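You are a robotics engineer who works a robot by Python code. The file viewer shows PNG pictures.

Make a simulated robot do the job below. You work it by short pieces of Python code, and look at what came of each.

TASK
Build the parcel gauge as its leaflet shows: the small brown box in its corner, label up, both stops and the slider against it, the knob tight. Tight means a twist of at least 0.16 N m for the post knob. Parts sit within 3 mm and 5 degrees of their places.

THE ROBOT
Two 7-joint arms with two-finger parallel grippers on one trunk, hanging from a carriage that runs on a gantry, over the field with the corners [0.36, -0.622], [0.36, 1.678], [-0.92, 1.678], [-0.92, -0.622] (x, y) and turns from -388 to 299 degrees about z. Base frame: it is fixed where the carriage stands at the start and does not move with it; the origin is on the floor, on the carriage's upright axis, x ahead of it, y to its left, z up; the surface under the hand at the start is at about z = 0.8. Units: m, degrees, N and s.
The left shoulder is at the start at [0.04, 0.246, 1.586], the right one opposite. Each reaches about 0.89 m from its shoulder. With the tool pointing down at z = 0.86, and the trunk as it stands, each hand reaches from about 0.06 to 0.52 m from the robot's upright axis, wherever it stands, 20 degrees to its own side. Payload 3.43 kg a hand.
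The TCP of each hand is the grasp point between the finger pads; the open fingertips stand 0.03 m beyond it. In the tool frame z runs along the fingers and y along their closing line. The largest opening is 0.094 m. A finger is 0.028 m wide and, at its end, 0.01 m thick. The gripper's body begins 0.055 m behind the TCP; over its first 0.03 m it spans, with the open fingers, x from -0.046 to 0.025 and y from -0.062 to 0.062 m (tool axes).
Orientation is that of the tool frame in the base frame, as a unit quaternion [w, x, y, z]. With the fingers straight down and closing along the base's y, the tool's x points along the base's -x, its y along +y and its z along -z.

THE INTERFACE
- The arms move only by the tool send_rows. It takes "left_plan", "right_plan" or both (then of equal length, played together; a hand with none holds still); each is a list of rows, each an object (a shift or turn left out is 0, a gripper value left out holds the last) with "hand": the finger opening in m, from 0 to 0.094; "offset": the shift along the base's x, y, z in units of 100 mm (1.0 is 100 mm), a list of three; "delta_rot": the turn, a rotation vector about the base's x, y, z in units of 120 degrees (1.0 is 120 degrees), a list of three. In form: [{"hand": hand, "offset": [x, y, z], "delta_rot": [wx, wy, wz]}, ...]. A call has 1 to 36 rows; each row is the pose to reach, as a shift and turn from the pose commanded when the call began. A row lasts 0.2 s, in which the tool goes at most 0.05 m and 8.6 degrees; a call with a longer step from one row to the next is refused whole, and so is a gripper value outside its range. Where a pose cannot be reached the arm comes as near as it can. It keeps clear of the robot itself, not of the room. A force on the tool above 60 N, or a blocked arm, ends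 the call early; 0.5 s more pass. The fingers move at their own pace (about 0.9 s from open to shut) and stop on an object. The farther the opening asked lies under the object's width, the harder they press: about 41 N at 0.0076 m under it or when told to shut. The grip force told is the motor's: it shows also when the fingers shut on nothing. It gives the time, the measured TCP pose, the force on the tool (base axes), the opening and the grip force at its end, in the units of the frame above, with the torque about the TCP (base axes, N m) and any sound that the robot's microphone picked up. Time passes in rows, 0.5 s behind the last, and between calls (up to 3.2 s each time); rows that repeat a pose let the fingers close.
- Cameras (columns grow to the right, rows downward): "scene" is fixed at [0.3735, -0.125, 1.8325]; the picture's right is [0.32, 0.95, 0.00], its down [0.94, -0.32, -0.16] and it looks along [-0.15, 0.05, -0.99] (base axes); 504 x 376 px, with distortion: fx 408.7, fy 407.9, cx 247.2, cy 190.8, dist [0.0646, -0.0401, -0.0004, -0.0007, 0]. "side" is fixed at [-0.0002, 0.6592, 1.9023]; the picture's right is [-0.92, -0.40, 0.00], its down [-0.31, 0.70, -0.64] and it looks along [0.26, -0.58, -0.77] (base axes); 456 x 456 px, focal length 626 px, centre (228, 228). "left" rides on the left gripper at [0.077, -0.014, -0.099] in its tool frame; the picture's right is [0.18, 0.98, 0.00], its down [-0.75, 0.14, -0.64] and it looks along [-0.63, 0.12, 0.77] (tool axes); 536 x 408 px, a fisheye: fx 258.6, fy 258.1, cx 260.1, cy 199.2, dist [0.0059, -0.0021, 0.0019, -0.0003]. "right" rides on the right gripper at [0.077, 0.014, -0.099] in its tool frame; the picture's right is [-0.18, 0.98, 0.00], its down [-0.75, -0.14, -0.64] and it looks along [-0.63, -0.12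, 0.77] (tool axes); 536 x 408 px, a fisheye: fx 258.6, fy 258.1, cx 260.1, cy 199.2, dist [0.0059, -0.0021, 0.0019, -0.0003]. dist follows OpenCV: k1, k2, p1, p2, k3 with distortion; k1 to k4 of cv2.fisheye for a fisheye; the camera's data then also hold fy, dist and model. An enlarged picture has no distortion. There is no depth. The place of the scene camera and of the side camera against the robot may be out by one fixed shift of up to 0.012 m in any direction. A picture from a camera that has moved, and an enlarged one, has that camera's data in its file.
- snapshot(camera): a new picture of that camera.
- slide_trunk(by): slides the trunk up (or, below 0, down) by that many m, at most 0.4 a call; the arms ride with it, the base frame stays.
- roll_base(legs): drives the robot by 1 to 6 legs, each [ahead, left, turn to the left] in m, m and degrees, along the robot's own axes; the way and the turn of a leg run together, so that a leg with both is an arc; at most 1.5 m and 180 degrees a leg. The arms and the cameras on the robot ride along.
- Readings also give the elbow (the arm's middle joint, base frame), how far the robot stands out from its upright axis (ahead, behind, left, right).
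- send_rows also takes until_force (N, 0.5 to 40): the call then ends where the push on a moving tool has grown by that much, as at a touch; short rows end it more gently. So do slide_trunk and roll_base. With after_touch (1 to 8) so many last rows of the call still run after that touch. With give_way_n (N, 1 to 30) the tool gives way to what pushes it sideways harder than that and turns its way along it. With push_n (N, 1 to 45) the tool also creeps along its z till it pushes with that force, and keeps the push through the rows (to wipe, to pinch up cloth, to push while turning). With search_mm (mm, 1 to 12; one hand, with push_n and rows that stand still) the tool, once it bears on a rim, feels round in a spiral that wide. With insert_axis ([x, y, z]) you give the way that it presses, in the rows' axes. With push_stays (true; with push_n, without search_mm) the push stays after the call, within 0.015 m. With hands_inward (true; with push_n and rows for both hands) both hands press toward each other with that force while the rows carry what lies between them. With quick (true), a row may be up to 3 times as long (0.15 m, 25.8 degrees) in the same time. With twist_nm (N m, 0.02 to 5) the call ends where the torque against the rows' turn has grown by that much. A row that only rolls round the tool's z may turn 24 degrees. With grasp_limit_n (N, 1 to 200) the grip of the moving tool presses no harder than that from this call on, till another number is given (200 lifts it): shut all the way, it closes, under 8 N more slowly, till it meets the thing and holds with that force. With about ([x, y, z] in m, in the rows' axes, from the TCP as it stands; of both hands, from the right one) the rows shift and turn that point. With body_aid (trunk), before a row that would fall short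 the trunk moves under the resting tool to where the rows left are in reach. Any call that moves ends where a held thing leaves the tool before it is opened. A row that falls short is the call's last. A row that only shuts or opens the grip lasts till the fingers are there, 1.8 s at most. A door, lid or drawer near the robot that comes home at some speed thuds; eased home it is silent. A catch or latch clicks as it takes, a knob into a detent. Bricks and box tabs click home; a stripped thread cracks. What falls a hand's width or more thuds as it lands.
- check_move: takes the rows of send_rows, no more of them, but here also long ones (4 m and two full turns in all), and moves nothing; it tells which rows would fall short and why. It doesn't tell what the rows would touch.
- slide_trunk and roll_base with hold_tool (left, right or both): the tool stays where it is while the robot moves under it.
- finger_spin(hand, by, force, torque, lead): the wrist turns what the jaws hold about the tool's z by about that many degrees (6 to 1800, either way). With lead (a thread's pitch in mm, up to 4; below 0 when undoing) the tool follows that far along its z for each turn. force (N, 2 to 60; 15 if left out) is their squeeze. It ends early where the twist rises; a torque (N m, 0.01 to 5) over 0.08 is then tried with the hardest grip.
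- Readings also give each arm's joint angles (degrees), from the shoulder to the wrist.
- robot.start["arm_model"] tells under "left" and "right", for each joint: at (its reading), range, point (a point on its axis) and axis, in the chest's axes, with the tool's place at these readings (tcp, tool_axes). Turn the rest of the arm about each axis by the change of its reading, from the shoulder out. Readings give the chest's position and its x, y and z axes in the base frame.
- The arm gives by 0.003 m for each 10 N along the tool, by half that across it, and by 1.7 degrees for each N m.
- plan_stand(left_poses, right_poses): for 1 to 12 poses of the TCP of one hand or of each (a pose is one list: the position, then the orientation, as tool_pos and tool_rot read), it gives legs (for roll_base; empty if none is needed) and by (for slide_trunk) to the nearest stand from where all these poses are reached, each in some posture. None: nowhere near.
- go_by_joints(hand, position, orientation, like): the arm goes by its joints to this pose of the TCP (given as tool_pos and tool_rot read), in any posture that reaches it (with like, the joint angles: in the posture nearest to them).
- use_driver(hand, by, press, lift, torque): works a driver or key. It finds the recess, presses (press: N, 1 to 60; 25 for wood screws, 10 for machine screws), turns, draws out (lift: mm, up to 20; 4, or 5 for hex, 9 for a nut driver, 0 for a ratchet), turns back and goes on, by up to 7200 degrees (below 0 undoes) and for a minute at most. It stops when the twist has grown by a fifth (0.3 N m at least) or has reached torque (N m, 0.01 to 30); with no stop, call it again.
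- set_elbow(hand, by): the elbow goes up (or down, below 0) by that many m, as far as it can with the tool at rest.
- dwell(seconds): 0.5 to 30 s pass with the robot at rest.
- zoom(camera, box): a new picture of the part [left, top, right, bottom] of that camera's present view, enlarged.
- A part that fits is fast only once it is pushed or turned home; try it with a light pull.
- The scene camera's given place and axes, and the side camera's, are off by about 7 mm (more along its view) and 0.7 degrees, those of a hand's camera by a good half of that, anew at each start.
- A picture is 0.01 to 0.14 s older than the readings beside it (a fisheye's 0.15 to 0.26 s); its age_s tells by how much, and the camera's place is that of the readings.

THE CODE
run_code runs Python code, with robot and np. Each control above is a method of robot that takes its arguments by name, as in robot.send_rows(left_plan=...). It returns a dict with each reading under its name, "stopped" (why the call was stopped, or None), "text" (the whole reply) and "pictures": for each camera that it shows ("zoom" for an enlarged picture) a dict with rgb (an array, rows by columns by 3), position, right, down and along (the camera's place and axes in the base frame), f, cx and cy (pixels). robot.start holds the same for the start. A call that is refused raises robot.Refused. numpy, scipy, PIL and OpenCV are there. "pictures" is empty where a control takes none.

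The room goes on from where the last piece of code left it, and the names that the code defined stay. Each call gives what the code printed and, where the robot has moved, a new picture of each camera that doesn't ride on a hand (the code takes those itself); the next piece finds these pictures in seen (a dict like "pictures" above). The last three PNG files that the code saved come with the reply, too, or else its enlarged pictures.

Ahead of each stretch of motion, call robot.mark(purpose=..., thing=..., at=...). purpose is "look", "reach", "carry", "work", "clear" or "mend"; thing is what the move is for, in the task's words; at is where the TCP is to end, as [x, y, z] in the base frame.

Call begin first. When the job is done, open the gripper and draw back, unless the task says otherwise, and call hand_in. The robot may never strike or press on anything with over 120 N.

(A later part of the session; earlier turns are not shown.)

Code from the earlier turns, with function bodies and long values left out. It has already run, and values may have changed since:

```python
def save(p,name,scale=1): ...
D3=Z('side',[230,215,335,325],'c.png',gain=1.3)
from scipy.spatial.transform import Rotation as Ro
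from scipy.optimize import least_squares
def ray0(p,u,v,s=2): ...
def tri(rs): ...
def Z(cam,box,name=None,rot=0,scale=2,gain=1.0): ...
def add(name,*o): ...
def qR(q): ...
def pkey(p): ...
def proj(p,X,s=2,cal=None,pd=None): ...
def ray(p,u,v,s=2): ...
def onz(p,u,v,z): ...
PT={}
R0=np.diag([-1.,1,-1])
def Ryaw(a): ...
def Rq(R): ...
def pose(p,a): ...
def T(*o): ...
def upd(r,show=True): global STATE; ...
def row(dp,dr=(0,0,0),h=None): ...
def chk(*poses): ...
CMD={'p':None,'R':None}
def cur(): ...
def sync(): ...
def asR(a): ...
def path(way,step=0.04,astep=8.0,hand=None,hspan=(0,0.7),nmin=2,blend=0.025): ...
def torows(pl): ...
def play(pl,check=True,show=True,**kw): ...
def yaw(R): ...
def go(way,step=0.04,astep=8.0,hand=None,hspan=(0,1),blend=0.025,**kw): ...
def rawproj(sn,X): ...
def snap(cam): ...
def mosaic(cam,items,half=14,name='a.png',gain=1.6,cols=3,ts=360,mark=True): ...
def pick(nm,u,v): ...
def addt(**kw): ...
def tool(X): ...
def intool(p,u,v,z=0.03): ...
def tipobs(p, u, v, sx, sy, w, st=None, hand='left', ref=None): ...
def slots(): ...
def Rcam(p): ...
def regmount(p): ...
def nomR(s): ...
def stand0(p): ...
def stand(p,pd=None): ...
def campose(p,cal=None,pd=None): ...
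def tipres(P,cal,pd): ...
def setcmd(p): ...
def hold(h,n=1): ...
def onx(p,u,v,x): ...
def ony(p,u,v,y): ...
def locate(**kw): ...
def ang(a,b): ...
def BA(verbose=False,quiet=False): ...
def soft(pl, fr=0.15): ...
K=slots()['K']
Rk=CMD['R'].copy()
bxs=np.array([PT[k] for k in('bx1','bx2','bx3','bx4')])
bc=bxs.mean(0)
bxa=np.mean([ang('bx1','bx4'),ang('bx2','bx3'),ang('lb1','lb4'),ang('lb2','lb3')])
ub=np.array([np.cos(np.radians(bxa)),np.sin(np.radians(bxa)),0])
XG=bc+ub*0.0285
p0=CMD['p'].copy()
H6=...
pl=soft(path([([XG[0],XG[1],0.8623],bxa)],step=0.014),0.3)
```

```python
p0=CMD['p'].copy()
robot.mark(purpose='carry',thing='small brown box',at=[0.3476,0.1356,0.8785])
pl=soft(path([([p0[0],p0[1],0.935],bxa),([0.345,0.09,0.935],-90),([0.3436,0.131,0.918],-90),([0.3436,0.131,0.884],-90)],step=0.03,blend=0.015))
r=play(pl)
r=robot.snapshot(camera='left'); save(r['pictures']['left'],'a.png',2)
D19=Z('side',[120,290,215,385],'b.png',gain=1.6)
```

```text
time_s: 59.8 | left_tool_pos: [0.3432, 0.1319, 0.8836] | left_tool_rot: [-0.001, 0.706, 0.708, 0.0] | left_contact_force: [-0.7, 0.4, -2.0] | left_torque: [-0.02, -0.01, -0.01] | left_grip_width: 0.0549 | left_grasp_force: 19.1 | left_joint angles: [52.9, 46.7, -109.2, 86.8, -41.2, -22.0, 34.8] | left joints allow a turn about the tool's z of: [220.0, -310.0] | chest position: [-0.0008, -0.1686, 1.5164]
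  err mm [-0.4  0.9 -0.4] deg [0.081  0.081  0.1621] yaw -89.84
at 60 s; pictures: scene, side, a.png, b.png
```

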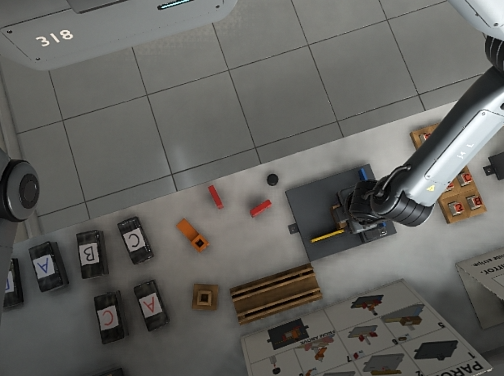

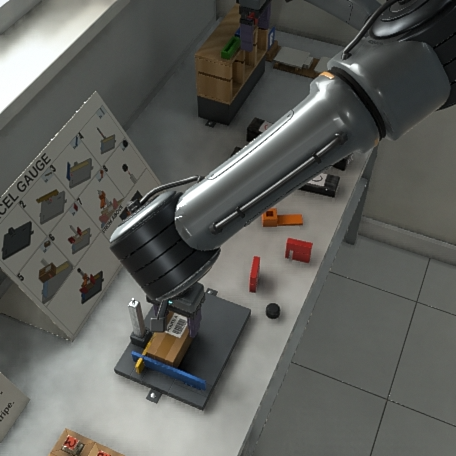

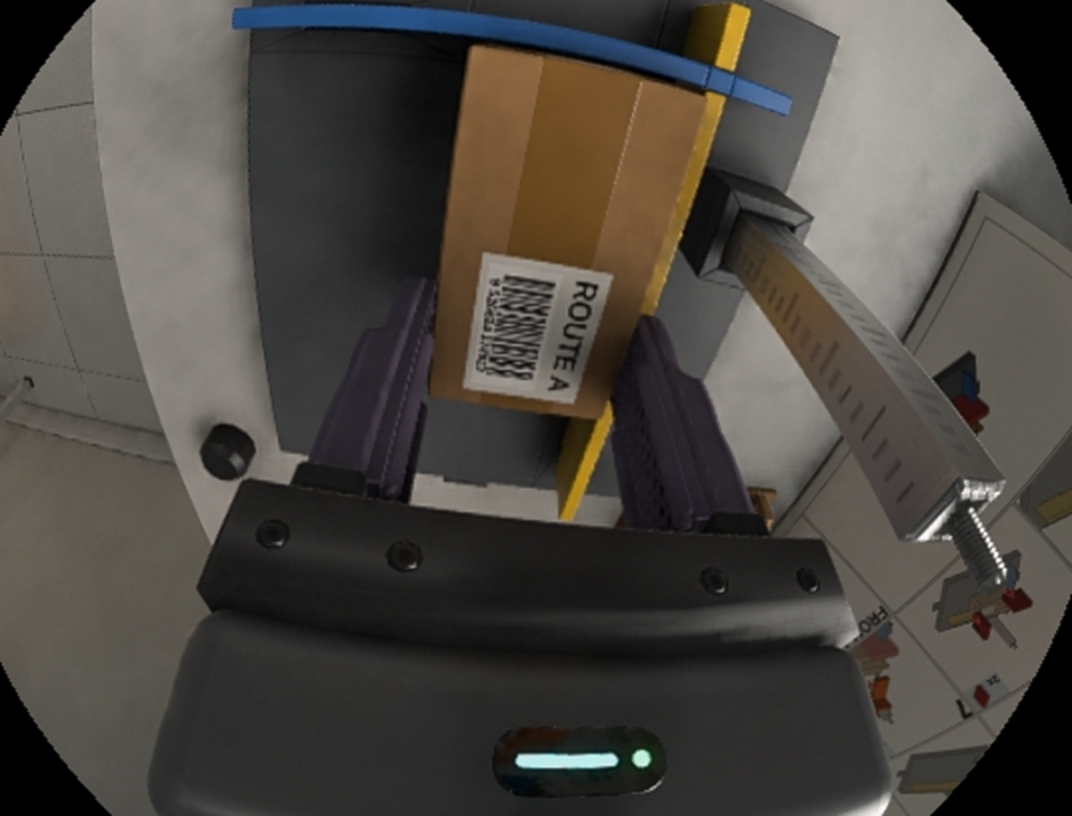

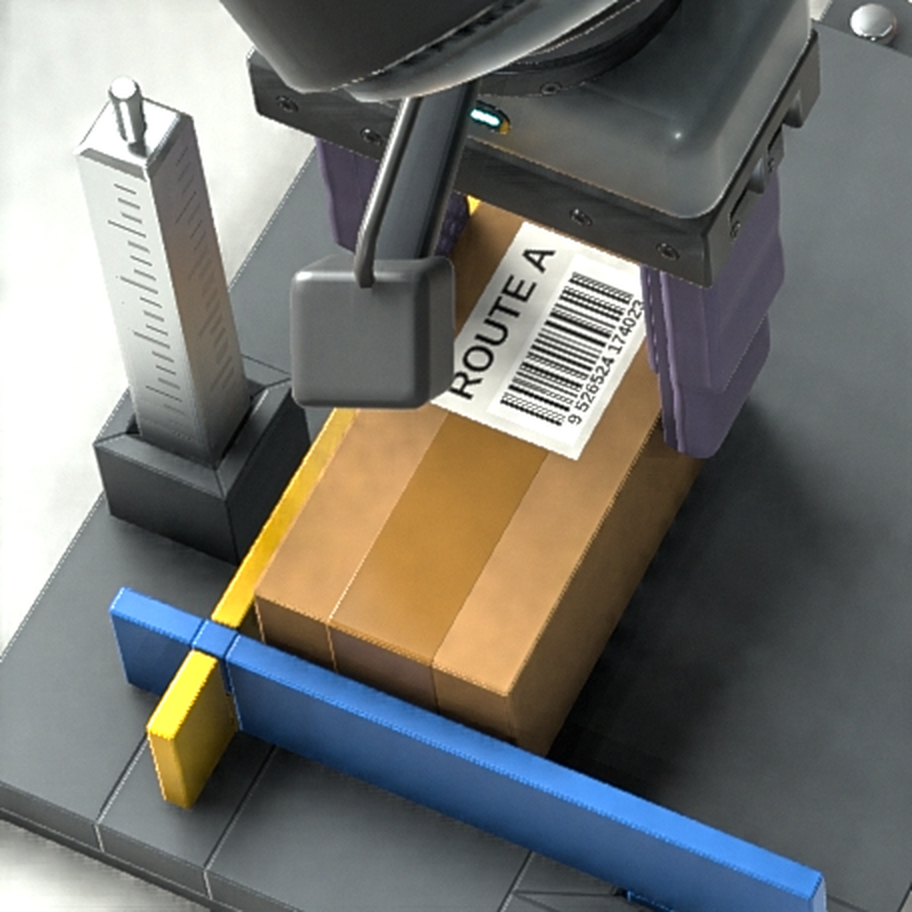

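```python
p_,R_=cur()
PT['hb1']=p_+np.array([-.0277,.078,-.022]); PT['hb2']=p_+np.array([.0277,.078,-.022]); PT['hl1']=p_+np.array([-.017,.027,-.022]); PT['hb4']=p_+np.array([-.0277,-.021,-.022]); PT['hb3']=p_+np.array([.0277,-.021,-.022])
PT['stud']=np.array([K[0],K[1],.9615])
mosaic('left',['k1','k2','k3','D','A','hb1','hb2','hl1','hb4','hb3','stud','m5'],half=10,cols=4,ts=280,name='a.png')
S12=Z('scene',[322,195,392,250],'b.png',gain=1.6)
```

```text
at 60 s; pictures: a.png, b.png
```

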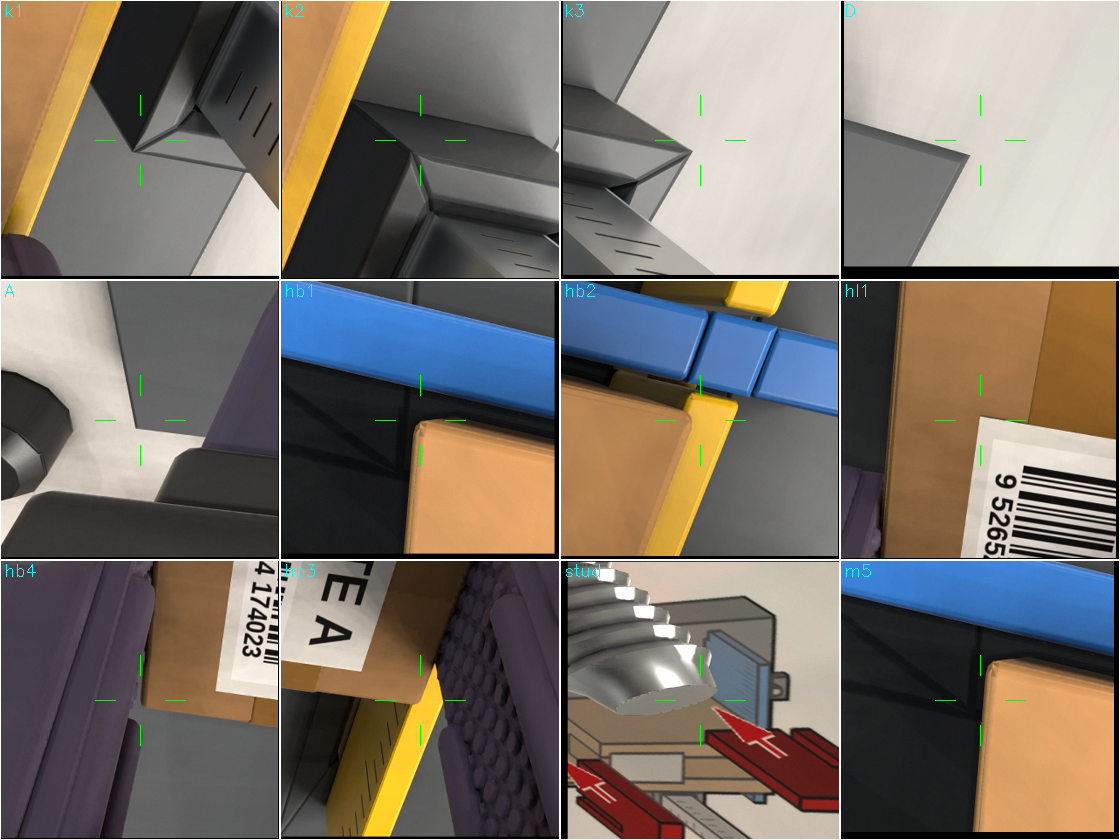

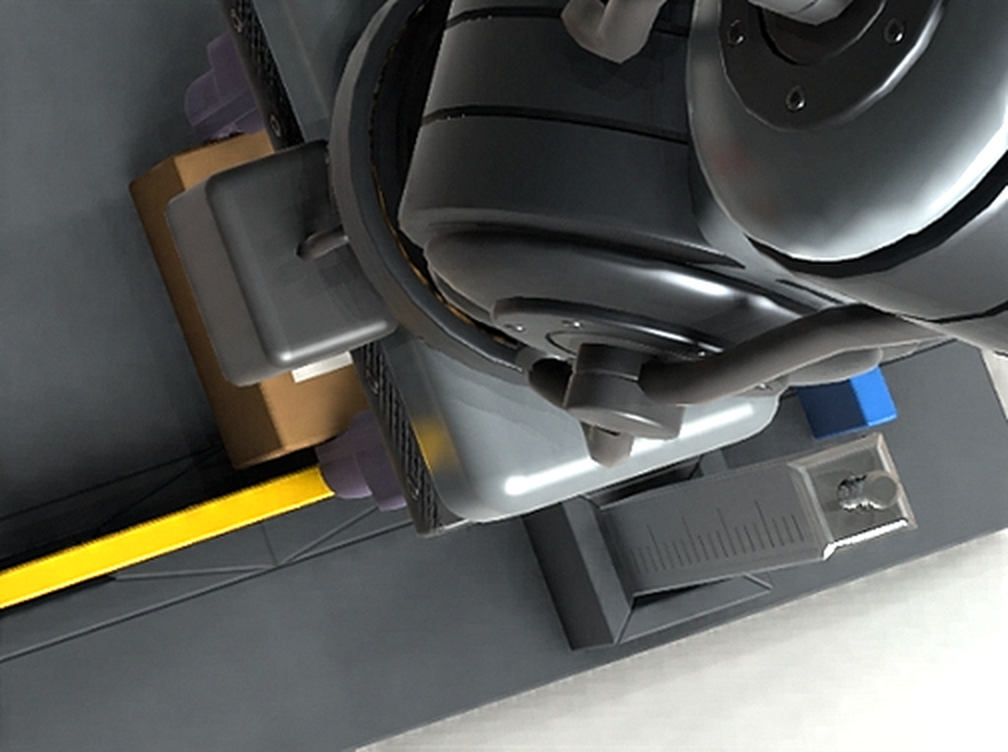

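```python
H7=locate(k1=(132,151),k2=(412,151),k3=(692,152),D=(969,155),A=(135,428))
b1=T(pick('hb1',416,423),(D19,511,696)); b2=T(pick('hb2',692,417),(D19,255,596)); b4=T(pick('hb4',141,708),(S12,172,155)); b3=T(pick('hb3',420,704),(S12,283,454))
print(b1,b2,b3,b4,sep='\n')
print('blue',onz(*pick('hb1',420,384),.8464),onz(*pick('hb2',690,380),.8464),onz(D19,817,883,.8464),onz(D19,117,599,.8464))
print('yellow',onz(*pick('hb2',715,398),.8464),onz(S12,0,589,.8464),onz(S12,320,482,.8464))
print('stud',T((D19,124,88),(S12,881,490),pick('stud',665,698)))
print('post top',T((D19,78,154),(S12,917,526)),T((D19,190,115),(S12,789,463)),T((D19,149,179),(S12,879,433)))
```

```text
stand [0.3439 0.1327 0.8822] yaw -89.82 z [-0.0005  0.0021 -1.    ] shift [ 0.698   1.2785 -0.9529] res mm 0.16222555951818873
(array([0.3157, 0.2108, 0.8603]), [0.1, 0.1])
(array([0.3709, 0.2113, 0.8592]), [0.4, 0.4])
(array([0.3719, 0.1112, 0.8604]), [0.1, 0.1])
(array([0.3166, 0.111 , 0.8609]), [0.1, 0.1])
blue [0.3147 0.2136 0.8464] [0.3743 0.2139 0.8464] [0.2498 0.2158 0.8464] [0.3992 0.2172 0.8464]
yellow [0.3776 0.2129 0.8464] [0.3783 0.0592 0.8464] [0.3784 0.119  0.8464]
stud (array([0.4066, 0.1736, 0.9603]), [0.2, 0.1, 0.1])
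post top (array([0.414 , 0.1819, 0.9452]), [0.3, 0.3]) (array([0.3986, 0.1663, 0.9459]), [0.0, 0.0]) (array([0.3987, 0.1815, 0.9459]), [0.0, 0.0])
at 60 s; pictures: none, as the robot has not moved
```

```python
p0=CMD['p'].copy(); Rk=Ro.from_rotvec(np.radians([0.4,0,-0.55])).as_matrix()@CMD['R']
pl=[(p0+np.array(d)/1000,Rk,None) for d in ((1.5,1,-1),(3.2,2.2,-2),(4.2,3.0,-3),(4.4,3.2,-4.2),(4.4,3.2,-4.8))]
r=play(pl,until_force=8)
p_,R_=cur()
PT['hb1']=p_+np.array([-.0277,.078,-.022]); PT['hb2']=p_+np.array([.0277,.078,-.022]); PT['hb4']=p_+np.array([-.0277,-.021,-.022]); PT['hb3']=p_+np.array([.0277,-.021,-.022])
mosaic('left',['k1','D','A','hb1','hb2','hb3'],half=10,cols=3,ts=280,name='a.png')
D20=Z('side',[120,290,215,385],'b.png',gain=1.6)
S13=Z('scene',[322,205,366,243],'c.png',gain=1.6)
```

```text
time_s: 61.0 | left_tool_pos: [0.3474, 0.1339, 0.8799] | left_tool_rot: [-0.002, 0.71, 0.704, 0.001] | left_contact_force: [-1.8, -0.7, 5.4] | left_torque: [-0.18, 0.1, 0.07] | left_grip_width: 0.0549 | left_grasp_force: 19.5 | left_joint angles: [54.0, 45.8, -111.0, 85.5, -40.5, -21.0, 34.8] | left joints allow a turn about the tool's z of: [220.0, -310.0] | chest position: [-0.0008, -0.1685, 1.5164]
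  err mm [-0.6 -0.3  0.7] deg [-0.1565  0.0816  0.064 ] yaw -90.49
at 61 s; pictures: scene, side, a.png, b.png, c.png
```

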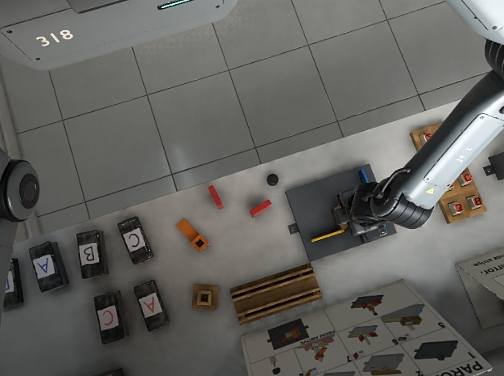

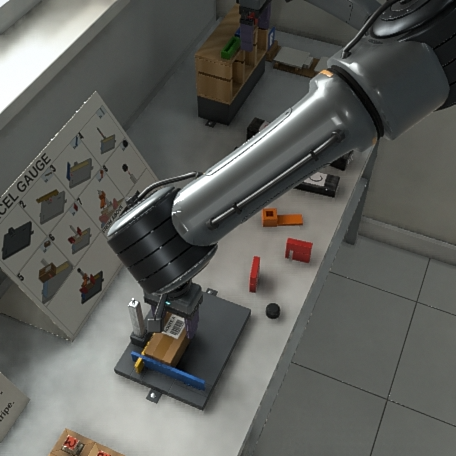

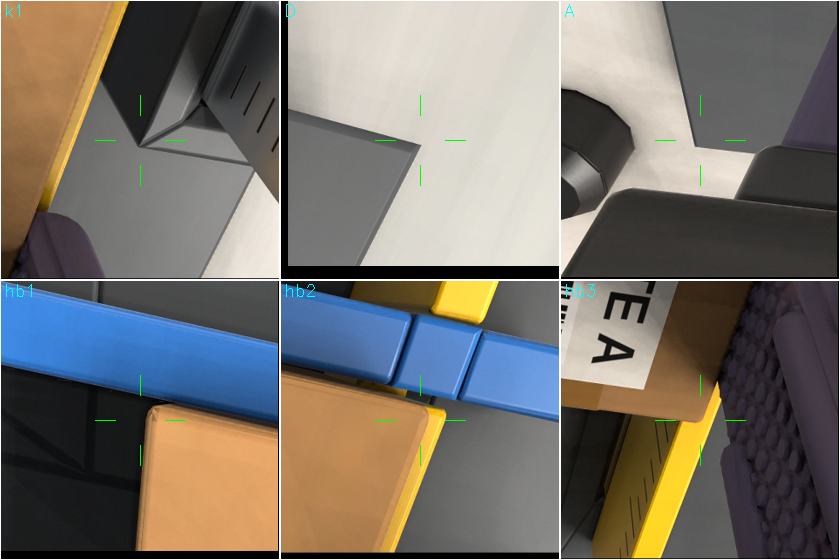

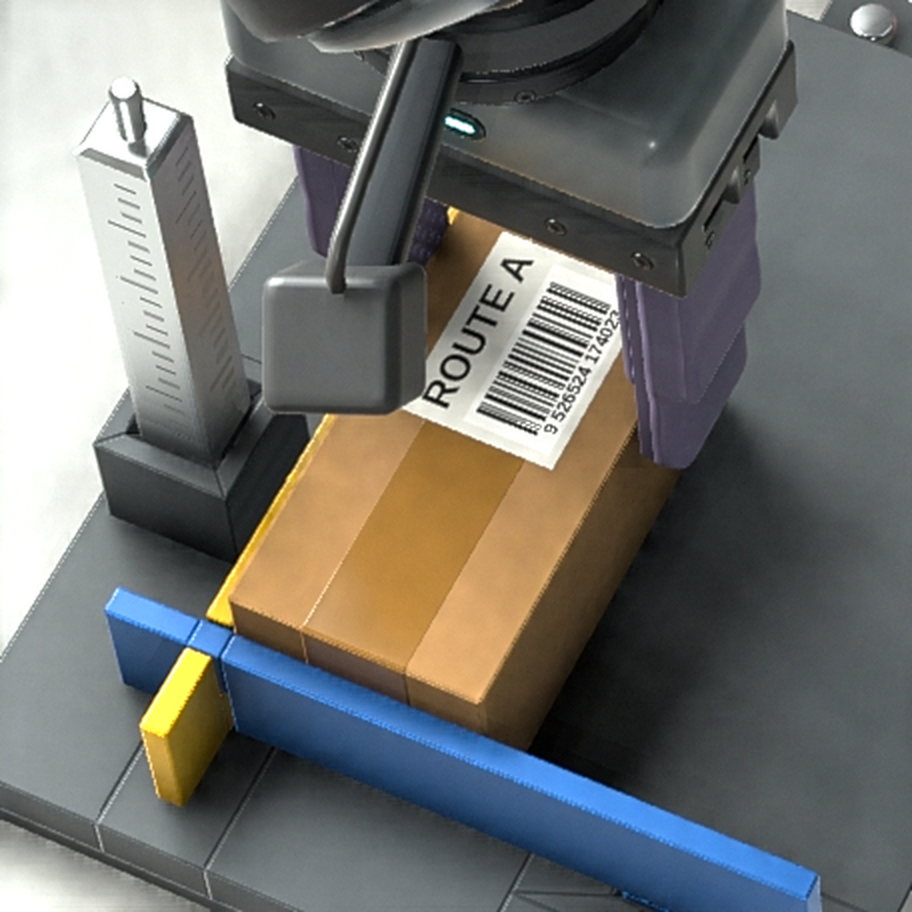

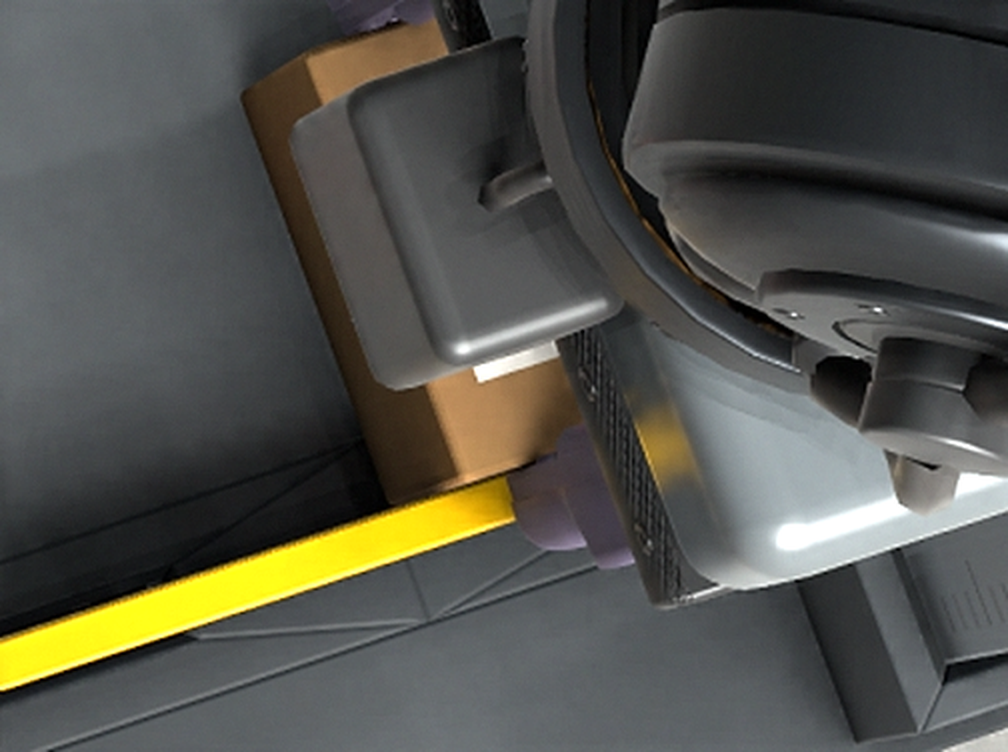

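```python
H8=locate(k1=(139,146),D=(421,146),A=(695,146))
print(T(pick('hb1',149,407),(D20,483,703)),T(pick('hb2',428,409),(D20,229,600)),T(pick('hb3',703,422),(S13,461,479)),onz(S13,305,54,.8564),sep='\n')
print('blue',onz(*pick('hb1',150,398),.8464),onz(*pick('hb2',395,385),.8464),onz(D20,813,882,.8464),onz(D20,112,597,.8464))
print('yellow',onz(D20,149,730,.8464),onz(S13,0,666,.8464),onz(S13,510,502,.8464))
for k in ('r1a','r1b','r1c','r1d','r2a','r2b','r2c','r2d'): print(k,PT[k])
zs=PT['r1a'][2]
# stop 1: face toward +y seen in the side camera
n=np.cross(PT['r1c']-PT['r1b'],[0,0,1]); n/=np.linalg.norm(n); u1=(PT['r1c']-PT['r1b']); u1/=np.linalg.norm(u1)
def onpl(p,u,v,P0,n): o,d=ray(p,u,v); return o+d*((P0-o)@n)/(d@n)
for nm,uv in dict(bl=(476,356),n1=(504,361),n2=(535,369),br=(677,400),t1=(511,292),t2=(542,297),tl=(489,227)).items():
    X=onpl(D3,*uv,PT['r1b'],n); print(nm,round((X-PT['r1b'])@u1*1000,1),round(X[2],4))
```

```text
stand [0.348  0.1348 0.8787] yaw -90.31 z [-0.0001  0.0057 -1.    ] shift [ 0.2664  0.4049 -1.2361] res mm 0.10970248050208321
(array([0.3206, 0.2133, 0.858 ]), [0.1, 0.1])
(array([0.3753, 0.2133, 0.8574]), [0.1, 0.1])
(array([0.3753, 0.1137, 0.8576]), [0.3, 0.3])
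[0.3207 0.114  0.8564]
blue [0.3197 0.2138 0.8464] [0.3752 0.2144 0.8464] [0.2506 0.2159 0.8464] [0.4003 0.2172 0.8464]
yellow [0.3798 0.239  0.8464] [0.3786 0.0553 0.8464] [0.3795 0.121  0.8464]
r1a [ 0.1772 -0.1581  0.8535]
r1b [ 0.1751 -0.1453  0.8536]
r1c [ 0.2277 -0.1375  0.8535]
r1d [ 0.2297 -0.1507  0.8535]
r2a [ 0.2645 -0.0797  0.8536]
r2b [ 0.2516 -0.028   0.8535]
r2c [ 0.2635 -0.0245  0.8534]
r2d [ 0.277  -0.0764  0.8535]
bl 53.2 0.7991
n1 45.8 0.7996
n2 37.5 0.7991
br -0.2 0.7991
t1 45.9 0.8291
t2 37.9 0.8297
tl 53.3 0.8535
at 61 s; pictures: none, as the robot has not moved
```

```python
s1=np.mean([PT[k] for k in('r1a','r1b','r1c','r1d')],0); a1=np.mean([ang('r1a','r1d'),ang('r1b','r1c')]); print(s1,a1)
p0=CMD['p'].copy()+[-0.0005,0,0.0015]; Rk=CMD['R'].copy()
robot.mark(purpose='clear',thing='small brown box',at=[float(p0[0]),float(p0[1]),0.92])
r=play([(p0,Rk,None),(p0,Rk,0.068)],check=False)
robot.mark(purpose='reach',thing='stop',at=[float(s1[0]),float(s1[1]),0.873])
pl=soft(path([([p0[0],p0[1],0.92],-90),([0.31,0.04,0.935],-78),([s1[0],s1[1],0.925],a1),([s1[0],s1[1],0.897],a1)],step=0.04,blend=0.016,hand=0.036,hspan=(0.3,1)))
r=play(pl)
if r:
    mosaic('left',['r1a','r1b','r1c','r1d','r2a','r2d','sl1','sl2','sl3'],half=10,cols=3,ts=280,name='a.png')
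    S14=Z('scene',[322,190,392,250],'b.png',gain=1.4)
```

```text
[ 0.2025 -0.1479  0.8535] 8.243359720835272
time_s: 61.9 | left_tool_pos: [0.3483, 0.134, 0.8796] | left_tool_rot: [-0.002, 0.71, 0.704, 0.001] | left_contact_force: [0.0, 0.4, 0.3] | left_torque: [-0.06, -0.03, 0.04] | left_grip_width: 0.068 | left_grasp_force: 0.1 | left_joint angles: [54.0, 46.0, -111.0, 85.5, -40.4, -20.8, 34.6] | left joints allow a turn about the tool's z of: [220.0, -310.0] | chest position: [-0.0007, -0.1685, 1.5164]
  err mm [ 0.8 -0.2 -1.1] deg [-0.1565  0.0816  0.064 ] yaw -90.49
time_s: 66.1 | left_tool_pos: [0.2027, -0.1453, 0.8968] | left_tool_rot: [0.003, -0.073, 0.997, -0.001] | left_contact_force: [-0.7, 0.1, 0.4] | left_torque: [-0.03, 0.02, -0.01] | left_grip_width: 0.0356 | left_grasp_force: 0.0 | left_joint angles: [27.4, 17.9, -87.7, 90.7, -62.2, -58.2, 154.1] | left joints allow a turn about the tool's z of: [360.0, -180.0] | chest position: [0.0006, -0.1689, 1.5168]
  err mm [ 0.2457  2.612  -0.2   ] deg [-0.0896 -0.3512  0.132 ] yaw 8.38
at 66 s; pictures: scene, side, a.png, b.png
```

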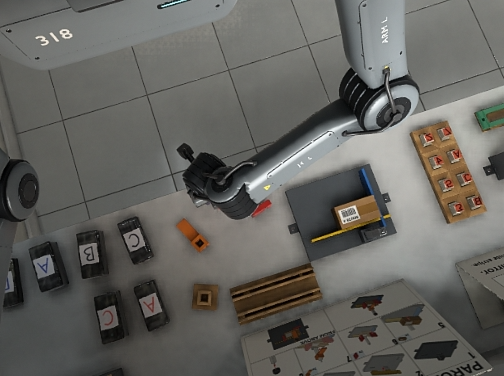

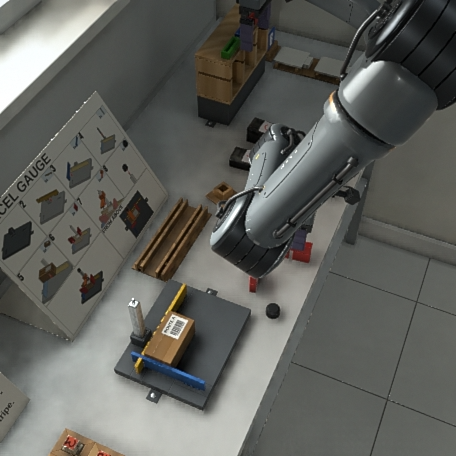

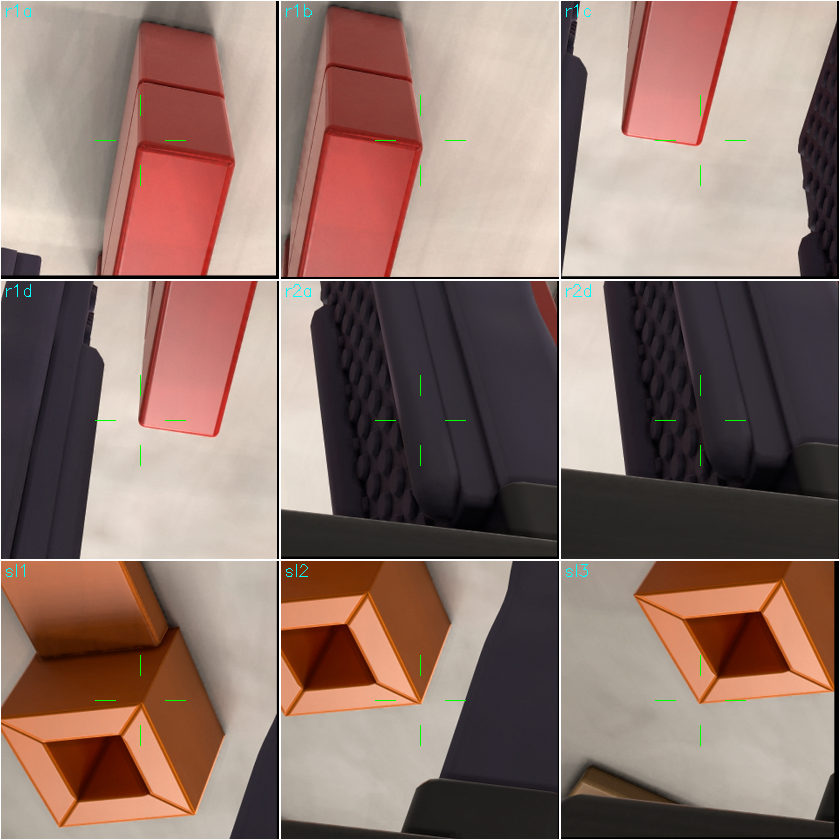

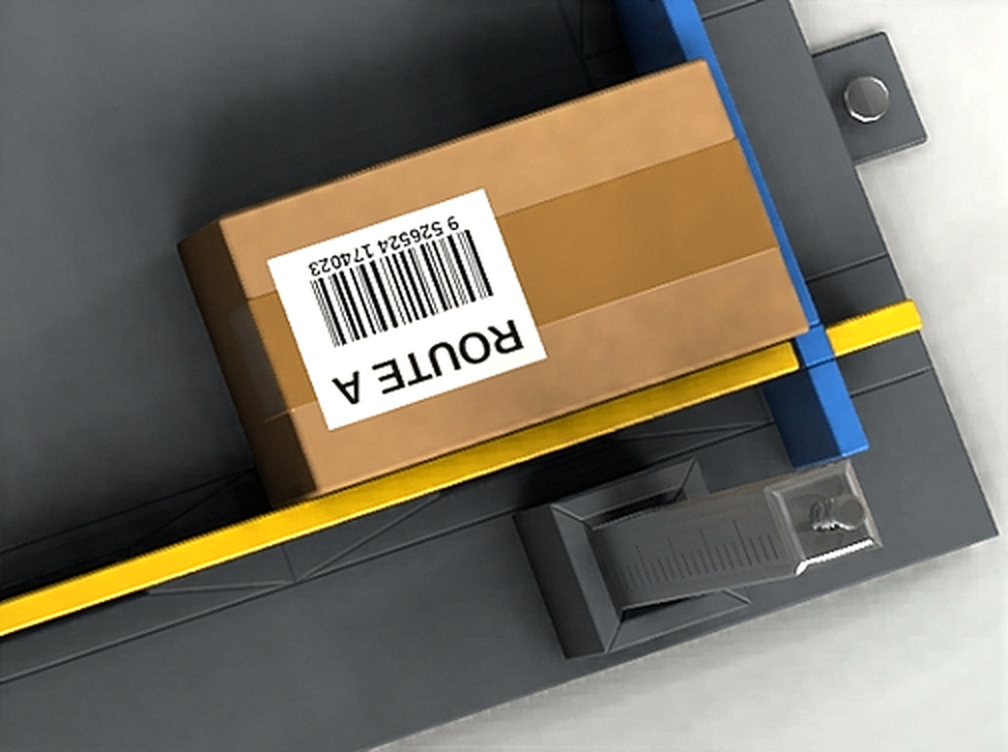

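```python
H9=locate(r1a=(137,143),r1b=(421,145),r1c=(700,146),r1d=(139,426),sl1=(141,704),sl2=(421,703),sl3=(700,703))
print('box',[onz(S14,u,v,.8574) for u,v in[(219,219),(706,59),(809,328),(319,493)]])
CMD['p']=CMD['p']+0.7*(stand(H9)[0]-CMD['p'])*[1,1,0]
pl=soft(path([([s1[0],s1[1],0.8735],a1)],step=0.014),0.3)
pl.append((pl[-1][0],pl[-1][1],0.0))
r=play(pl,grasp_limit_n=35)
r=robot.snapshot(camera='left'); save(r['pictures']['left'],'a.png',1.5)
```

```text
stand [ 0.2023 -0.1467  0.8953] yaw 8.4 z [ 0.0066 -0.0022 -1.    ] shift [-0.5054 -0.0988 -0.5406] res mm 0.37599130351441945
box [array([0.3202, 0.1144, 0.8574]), array([0.3206, 0.2141, 0.8574]), array([0.3753, 0.2138, 0.8574]), array([0.3753, 0.1141, 0.8574])]
time_s: 68.8 | left_tool_pos: [0.203, -0.1475, 0.8728] | left_tool_rot: [0.003, -0.072, 0.997, -0.001] | left_contact_force: [0.0, -0.5, 0.3] | left_torque: [0.0, -0.01, 0.0] | left_grip_width: 0.013 | left_grasp_force: 28.4 | left_joint angles: [27.5, 17.2, -90.4, 86.6, -55.2, -56.3, 148.8] | left joints allow a turn about the tool's z of: [360.0, -180.0] | chest position: [0.0006, -0.1689, 1.5168]
  err mm [ 0.5457  0.412  -0.7   ] deg [-0.0896 -0.3513  0.0177] yaw 8.26
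at 69 s; pictures: scene, side, a.png
```

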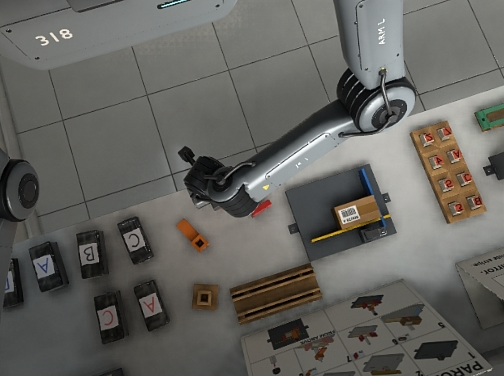

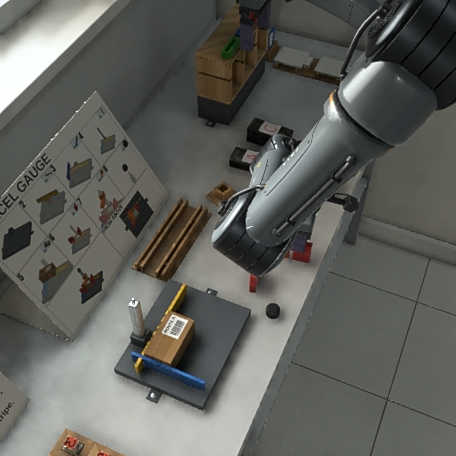

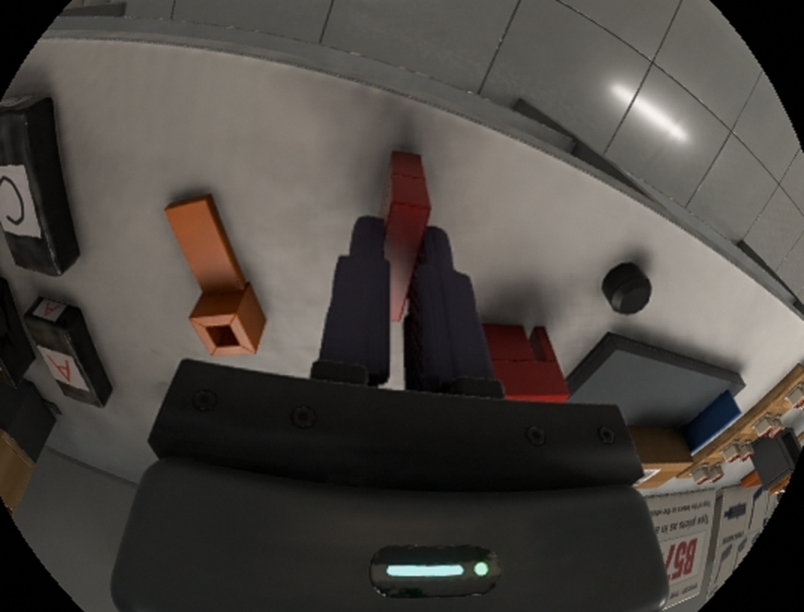

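```python
p0=CMD['p'].copy()
robot.mark(purpose='carry',thing='stop',at=[0.364,0.107,0.89])
pl=soft(path([([p0[0],p0[1],0.945],a1),([0.364,0.1045,0.948],0),([0.364,0.1045,0.9255],0)],step=0.033,blend=0.014))
r=play(pl)
r=robot.snapshot(camera='left'); save(r['pictures']['left'],'a.png',1.5)
D21=Z('side',[140,270,210,340],'b.png',gain=1.6)
S15=Z('scene',[316,200,366,243],'c.png',gain=1.5)
```

```text
time_s: 71.9 | left_tool_pos: [0.3644, 0.104, 0.9234] | left_tool_rot: [0.001, 0.001, 1.0, 0.0] | left_contact_force: [-0.9, 1.2, -0.3] | left_torque: [0.0, -0.08, -0.03] | left_grip_width: 0.013 | left_grasp_force: 28.8 | left_joint angles: [32.7, 46.7, -70.3, 89.6, -60.7, -35.0, 116.4] | left joints allow a turn about the tool's z of: [320.0, -240.0] | chest position: [-0.0002, -0.169, 1.5165]
  err mm [ 0.4 -0.5 -2.1] deg [-0.     -0.1146 -0.1146] yaw -0.11
at 72 s; pictures: scene, side, a.png, b.png, c.png
```

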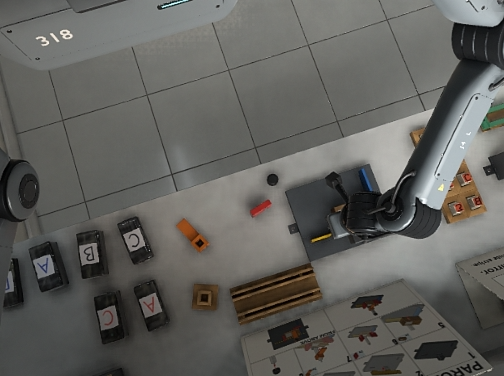

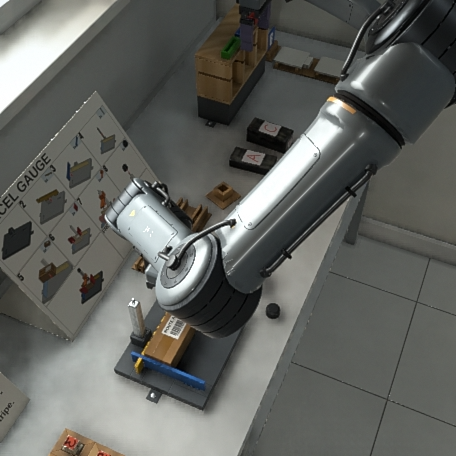

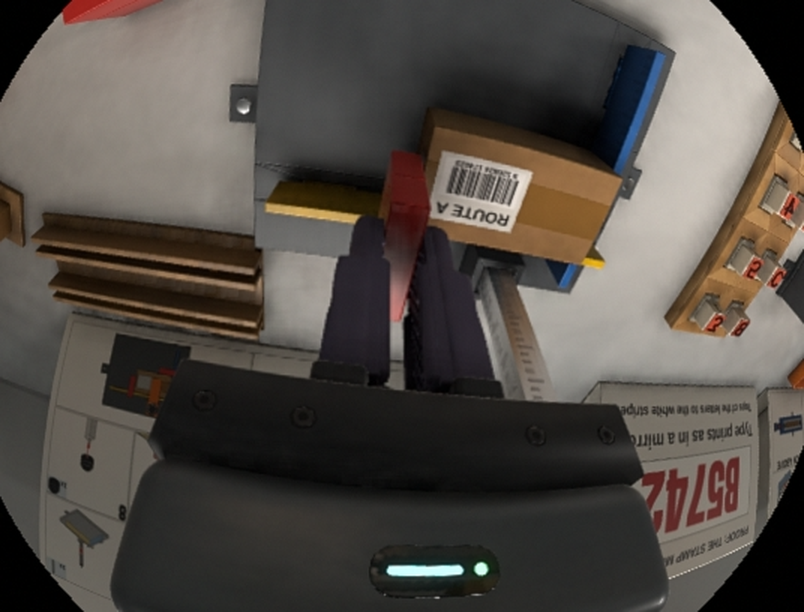

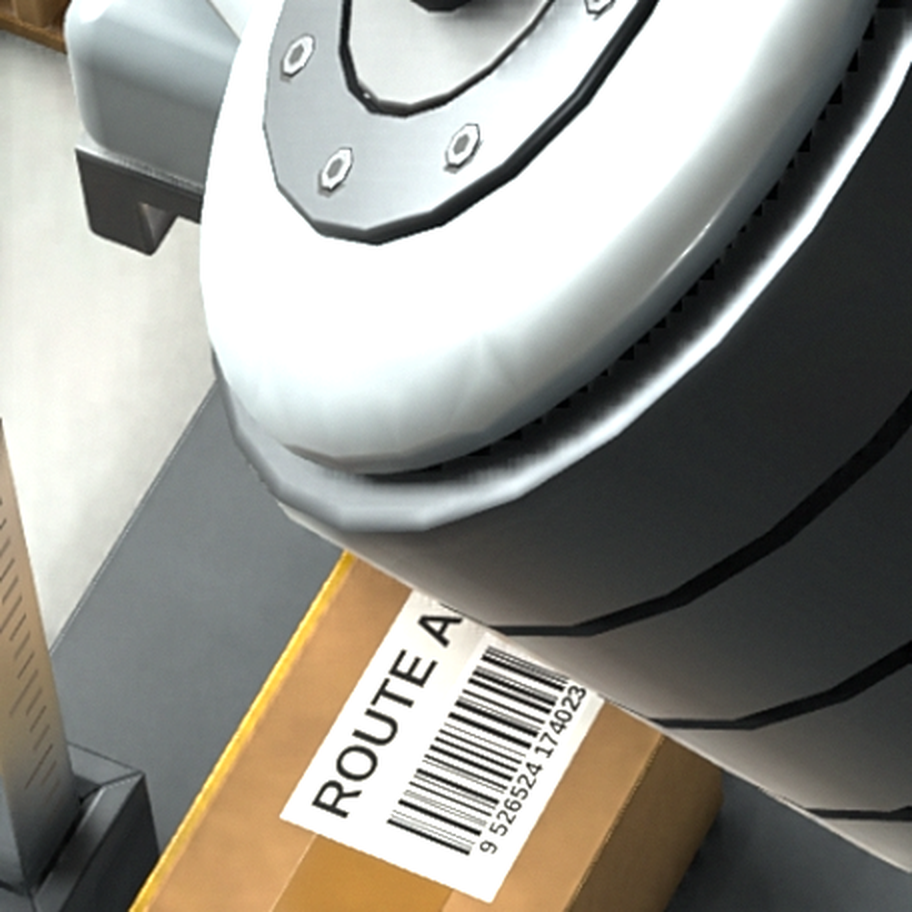

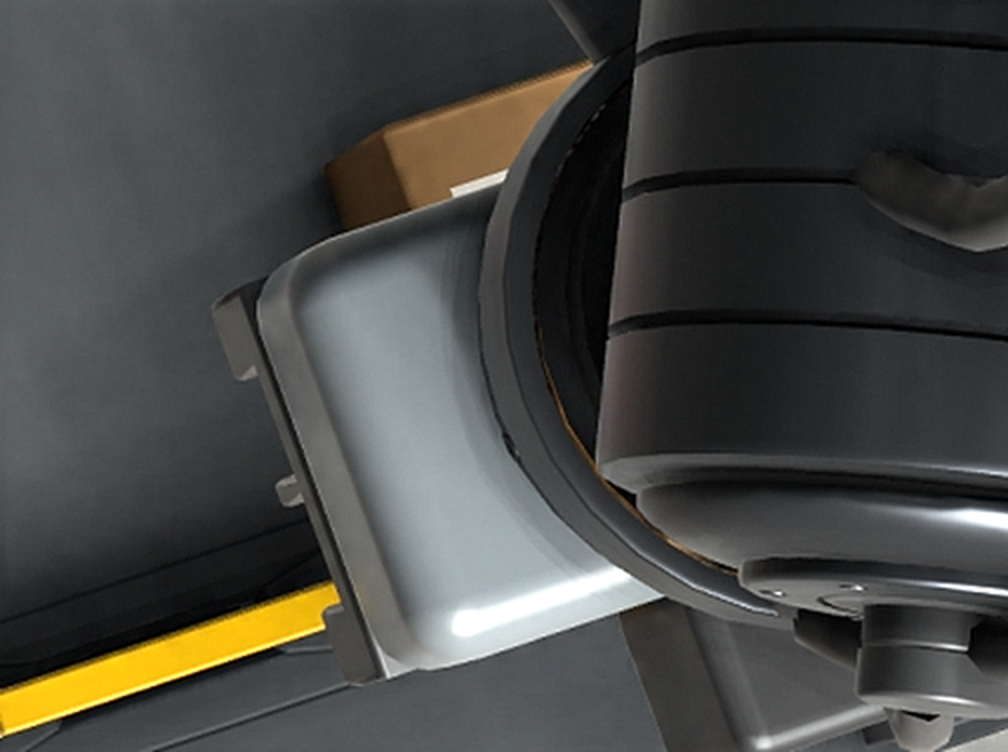

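```python
p_,R_=cur()
for nm,d in dict(ta=(-.027,-.0067,-.0193),tb=(-.027,.0067,-.0193),tc=(.027,.0067,-.0193),ba=(-.027,-.0067,-.0733),bb=(-.027,.0067,-.0733)).items(): PT['s'+nm]=p_+np.array(d)
PT['iYe0']=np.array([.3785,.039,.8464])
mosaic('left',['m7','m8','C','D','B','k1','scr1','iYe0','sta','stb','stc','sba'],half=10,cols=4,ts=280,name='a.png')
```

```text
at 72 s; pictures: a.png
```

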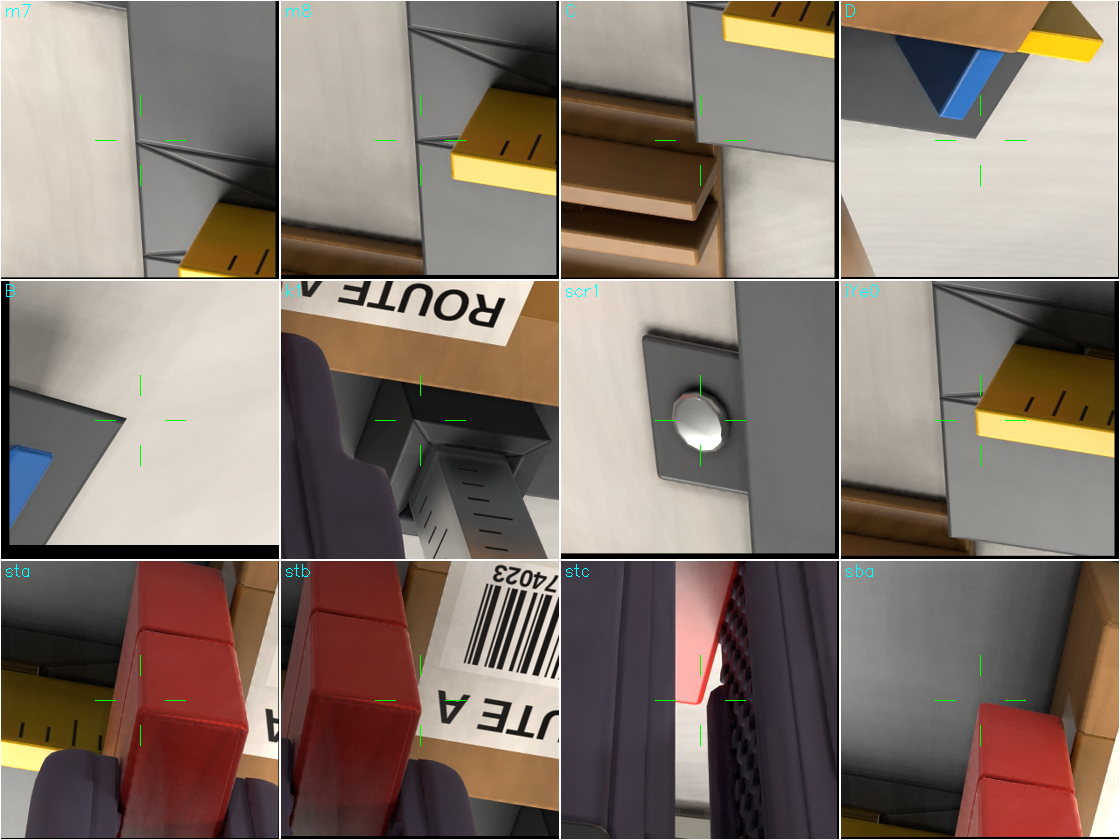

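```python
H10=locate(m7=(137,142),m8=(417,141),C=(697,142),D=(976,138),B=(127,419),k1=(414,419))
def fitbody(obs,c0,R0_,sp=0.002,sr=0.01):
    def res(e):
        R=Ro.from_rotvec(e[3:]).as_matrix()@R0_; r=[e[:3]/sp,e[3:]/sr]
        for m,(q,u,v) in obs:
            X=c0+e[:3]+R@np.array(m); mm=np.linalg.norm(X-q['position'])/(2*q['f']); r.append((proj(q,X)-[u,v])*mm/0.0002)
        return np.concatenate(r)
    s=least_squares(res,np.zeros(6),x_scale=0.001); print(' fit res mm',np.abs(s.fun[6:]).max()*.2)
    return c0+s.x[:3],Ro.from_rotvec(s.x[3:]).as_matrix()@R0_
o,R=stand(H10); hl,hw=.0268,.0068
c,Rs=fitbody([((-hl,-hw,0),pick('sta',138,706)),((-hl,hw,0),pick('stb',419,709)),((hl,hw,0),pick('stc',699,704)),((-hl,-hw,-.054),pick('sba',980,702)),((-hl,hw,-.054),pick('sba',1062,717)),((-hl,-hw,-.024),pick('sta',138,628)),((-hl,hw,-.024),pick('sta',234,646))],o+[0,0,-.0193],R@R0.T,sp=np.array([.002,.002,.0007]))
print(c,np.degrees(Ro.from_matrix(Rs).as_rotvec()),'notch bottom',c+Rs@[.0152,0,-.054],'face',c+Rs@[-hl,hw,-.054],c+Rs@[hl,hw,-.054])
print('rail',onz(*pick('iYe0',976,423),.8464),onz(S15,0,712,.8464),onz(S15,332,607,.8464),'box',onz(S15,381,129,.8574),CMD['p'])
```

```text
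stand [0.3642 0.1049 0.9245] yaw -0.14 z [ 0.002  0.001 -1.   ] shift [-0.4058  0.7935  0.5737] res mm 0.24330661480203755
 fit res mm 0.18467655478866393
[0.3642 0.1046 0.9057] [ 0.2264  0.5136 -0.2898] notch bottom [0.3789 0.1047 0.8516] face [0.3369 0.1117 0.852 ] [0.3905 0.1115 0.8515]
rail [0.3789 0.039  0.8464] [0.3784 0.0392 0.8464] [0.3793 0.0874 0.8464] box [0.32   0.1142 0.8574] [0.364  0.1045 0.9255]
at 72 s; pictures: none, as the robot has not moved
```

```python
p0=CMD['p'].copy(); Rk=Ro.from_rotvec(np.radians([-0.15,-0.3,0.25])).as_matrix()@CMD['R']; z0=cur()[0][2]
pl=[(p0+np.array([0.0002,0.001,-d]),Rk,None) for d in (0.004,0.009,0.014,0.019,0.024,0.029,0.033,0.0355,0.037)]
r=play(pl,until_force=8)
print(cur()[0][2]-z0)
p_,R_=cur()
for nm,d in dict(ta=(-.027,-.0067,-.0193),tb=(-.027,.0067,-.0193),tc=(.027,.0067,-.0193),ba=(-.027,-.0067,-.0733),bb=(-.027,.0067,-.0733)).items(): PT['s'+nm]=p_+np.array(d)
mosaic('left',['m7','scr1','iYe0','stb','sbb','stc'],half=14,cols=3,ts=330,name='a.png')
```

```text
time_s: 73.0 | left_tool_pos: [0.3649, 0.1052, 0.9215] | left_tool_rot: [0.001, 0.0, 1.0, 0.0] | left_contact_force: [0.2, -0.2, 0.7] | left_torque: [0.02, -0.01, 0.02] | left_grip_width: 0.013 | left_grasp_force: 28.9 | left_joint angles: [32.5, 46.5, -70.2, 88.9, -60.3, -34.9, 115.9] | left joints allow a turn about the tool's z of: [320.0, -240.0] | chest position: [-0.0002, -0.169, 1.5164] | stopped in row 3 (left hand): the force on the tool changed by as much as was asked; the commanded pose now lies on the row's line, as far along as the tool got
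STOPPED stopped in row 3 (left hand): the force on the tool changed by as much as was asked; the commanded pose now lies on the row's line, as far along as the tool got
  err mm [0. 0. 0.] deg [0. 0. 0.] yaw 0.0
-0.0019000000000000128
at 73 s; pictures: scene, side, a.png
```

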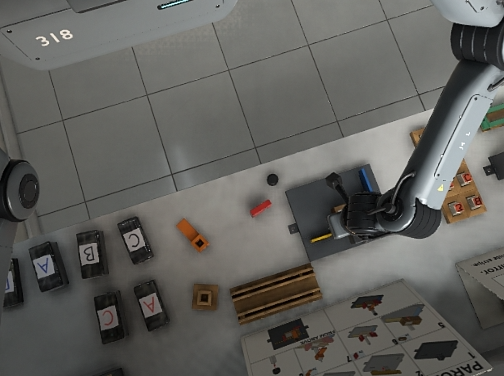

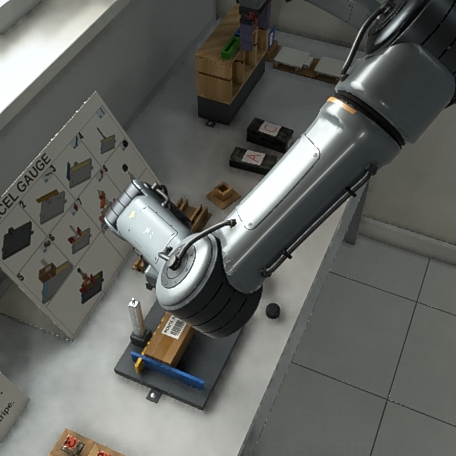

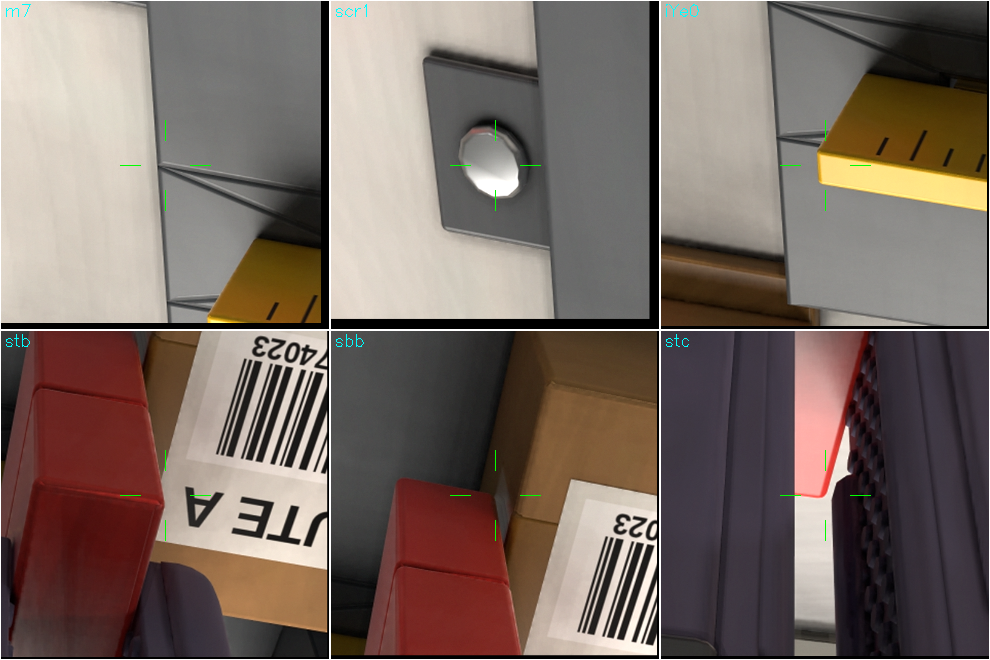

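```python
p_,R_=cur()
PT['snt']=p_+np.array([.015,-.0067,-.065])
mosaic('left',['m7','m8','C','D','B','k1','iYe0','snt','sta','stb','stc','sba'],half=10,cols=4,ts=280,name='a.png')
L6=Z('left',[228,95,292,165],'b.png',gain=3)
```

```text
at 73 s; pictures: a.png, b.png
```

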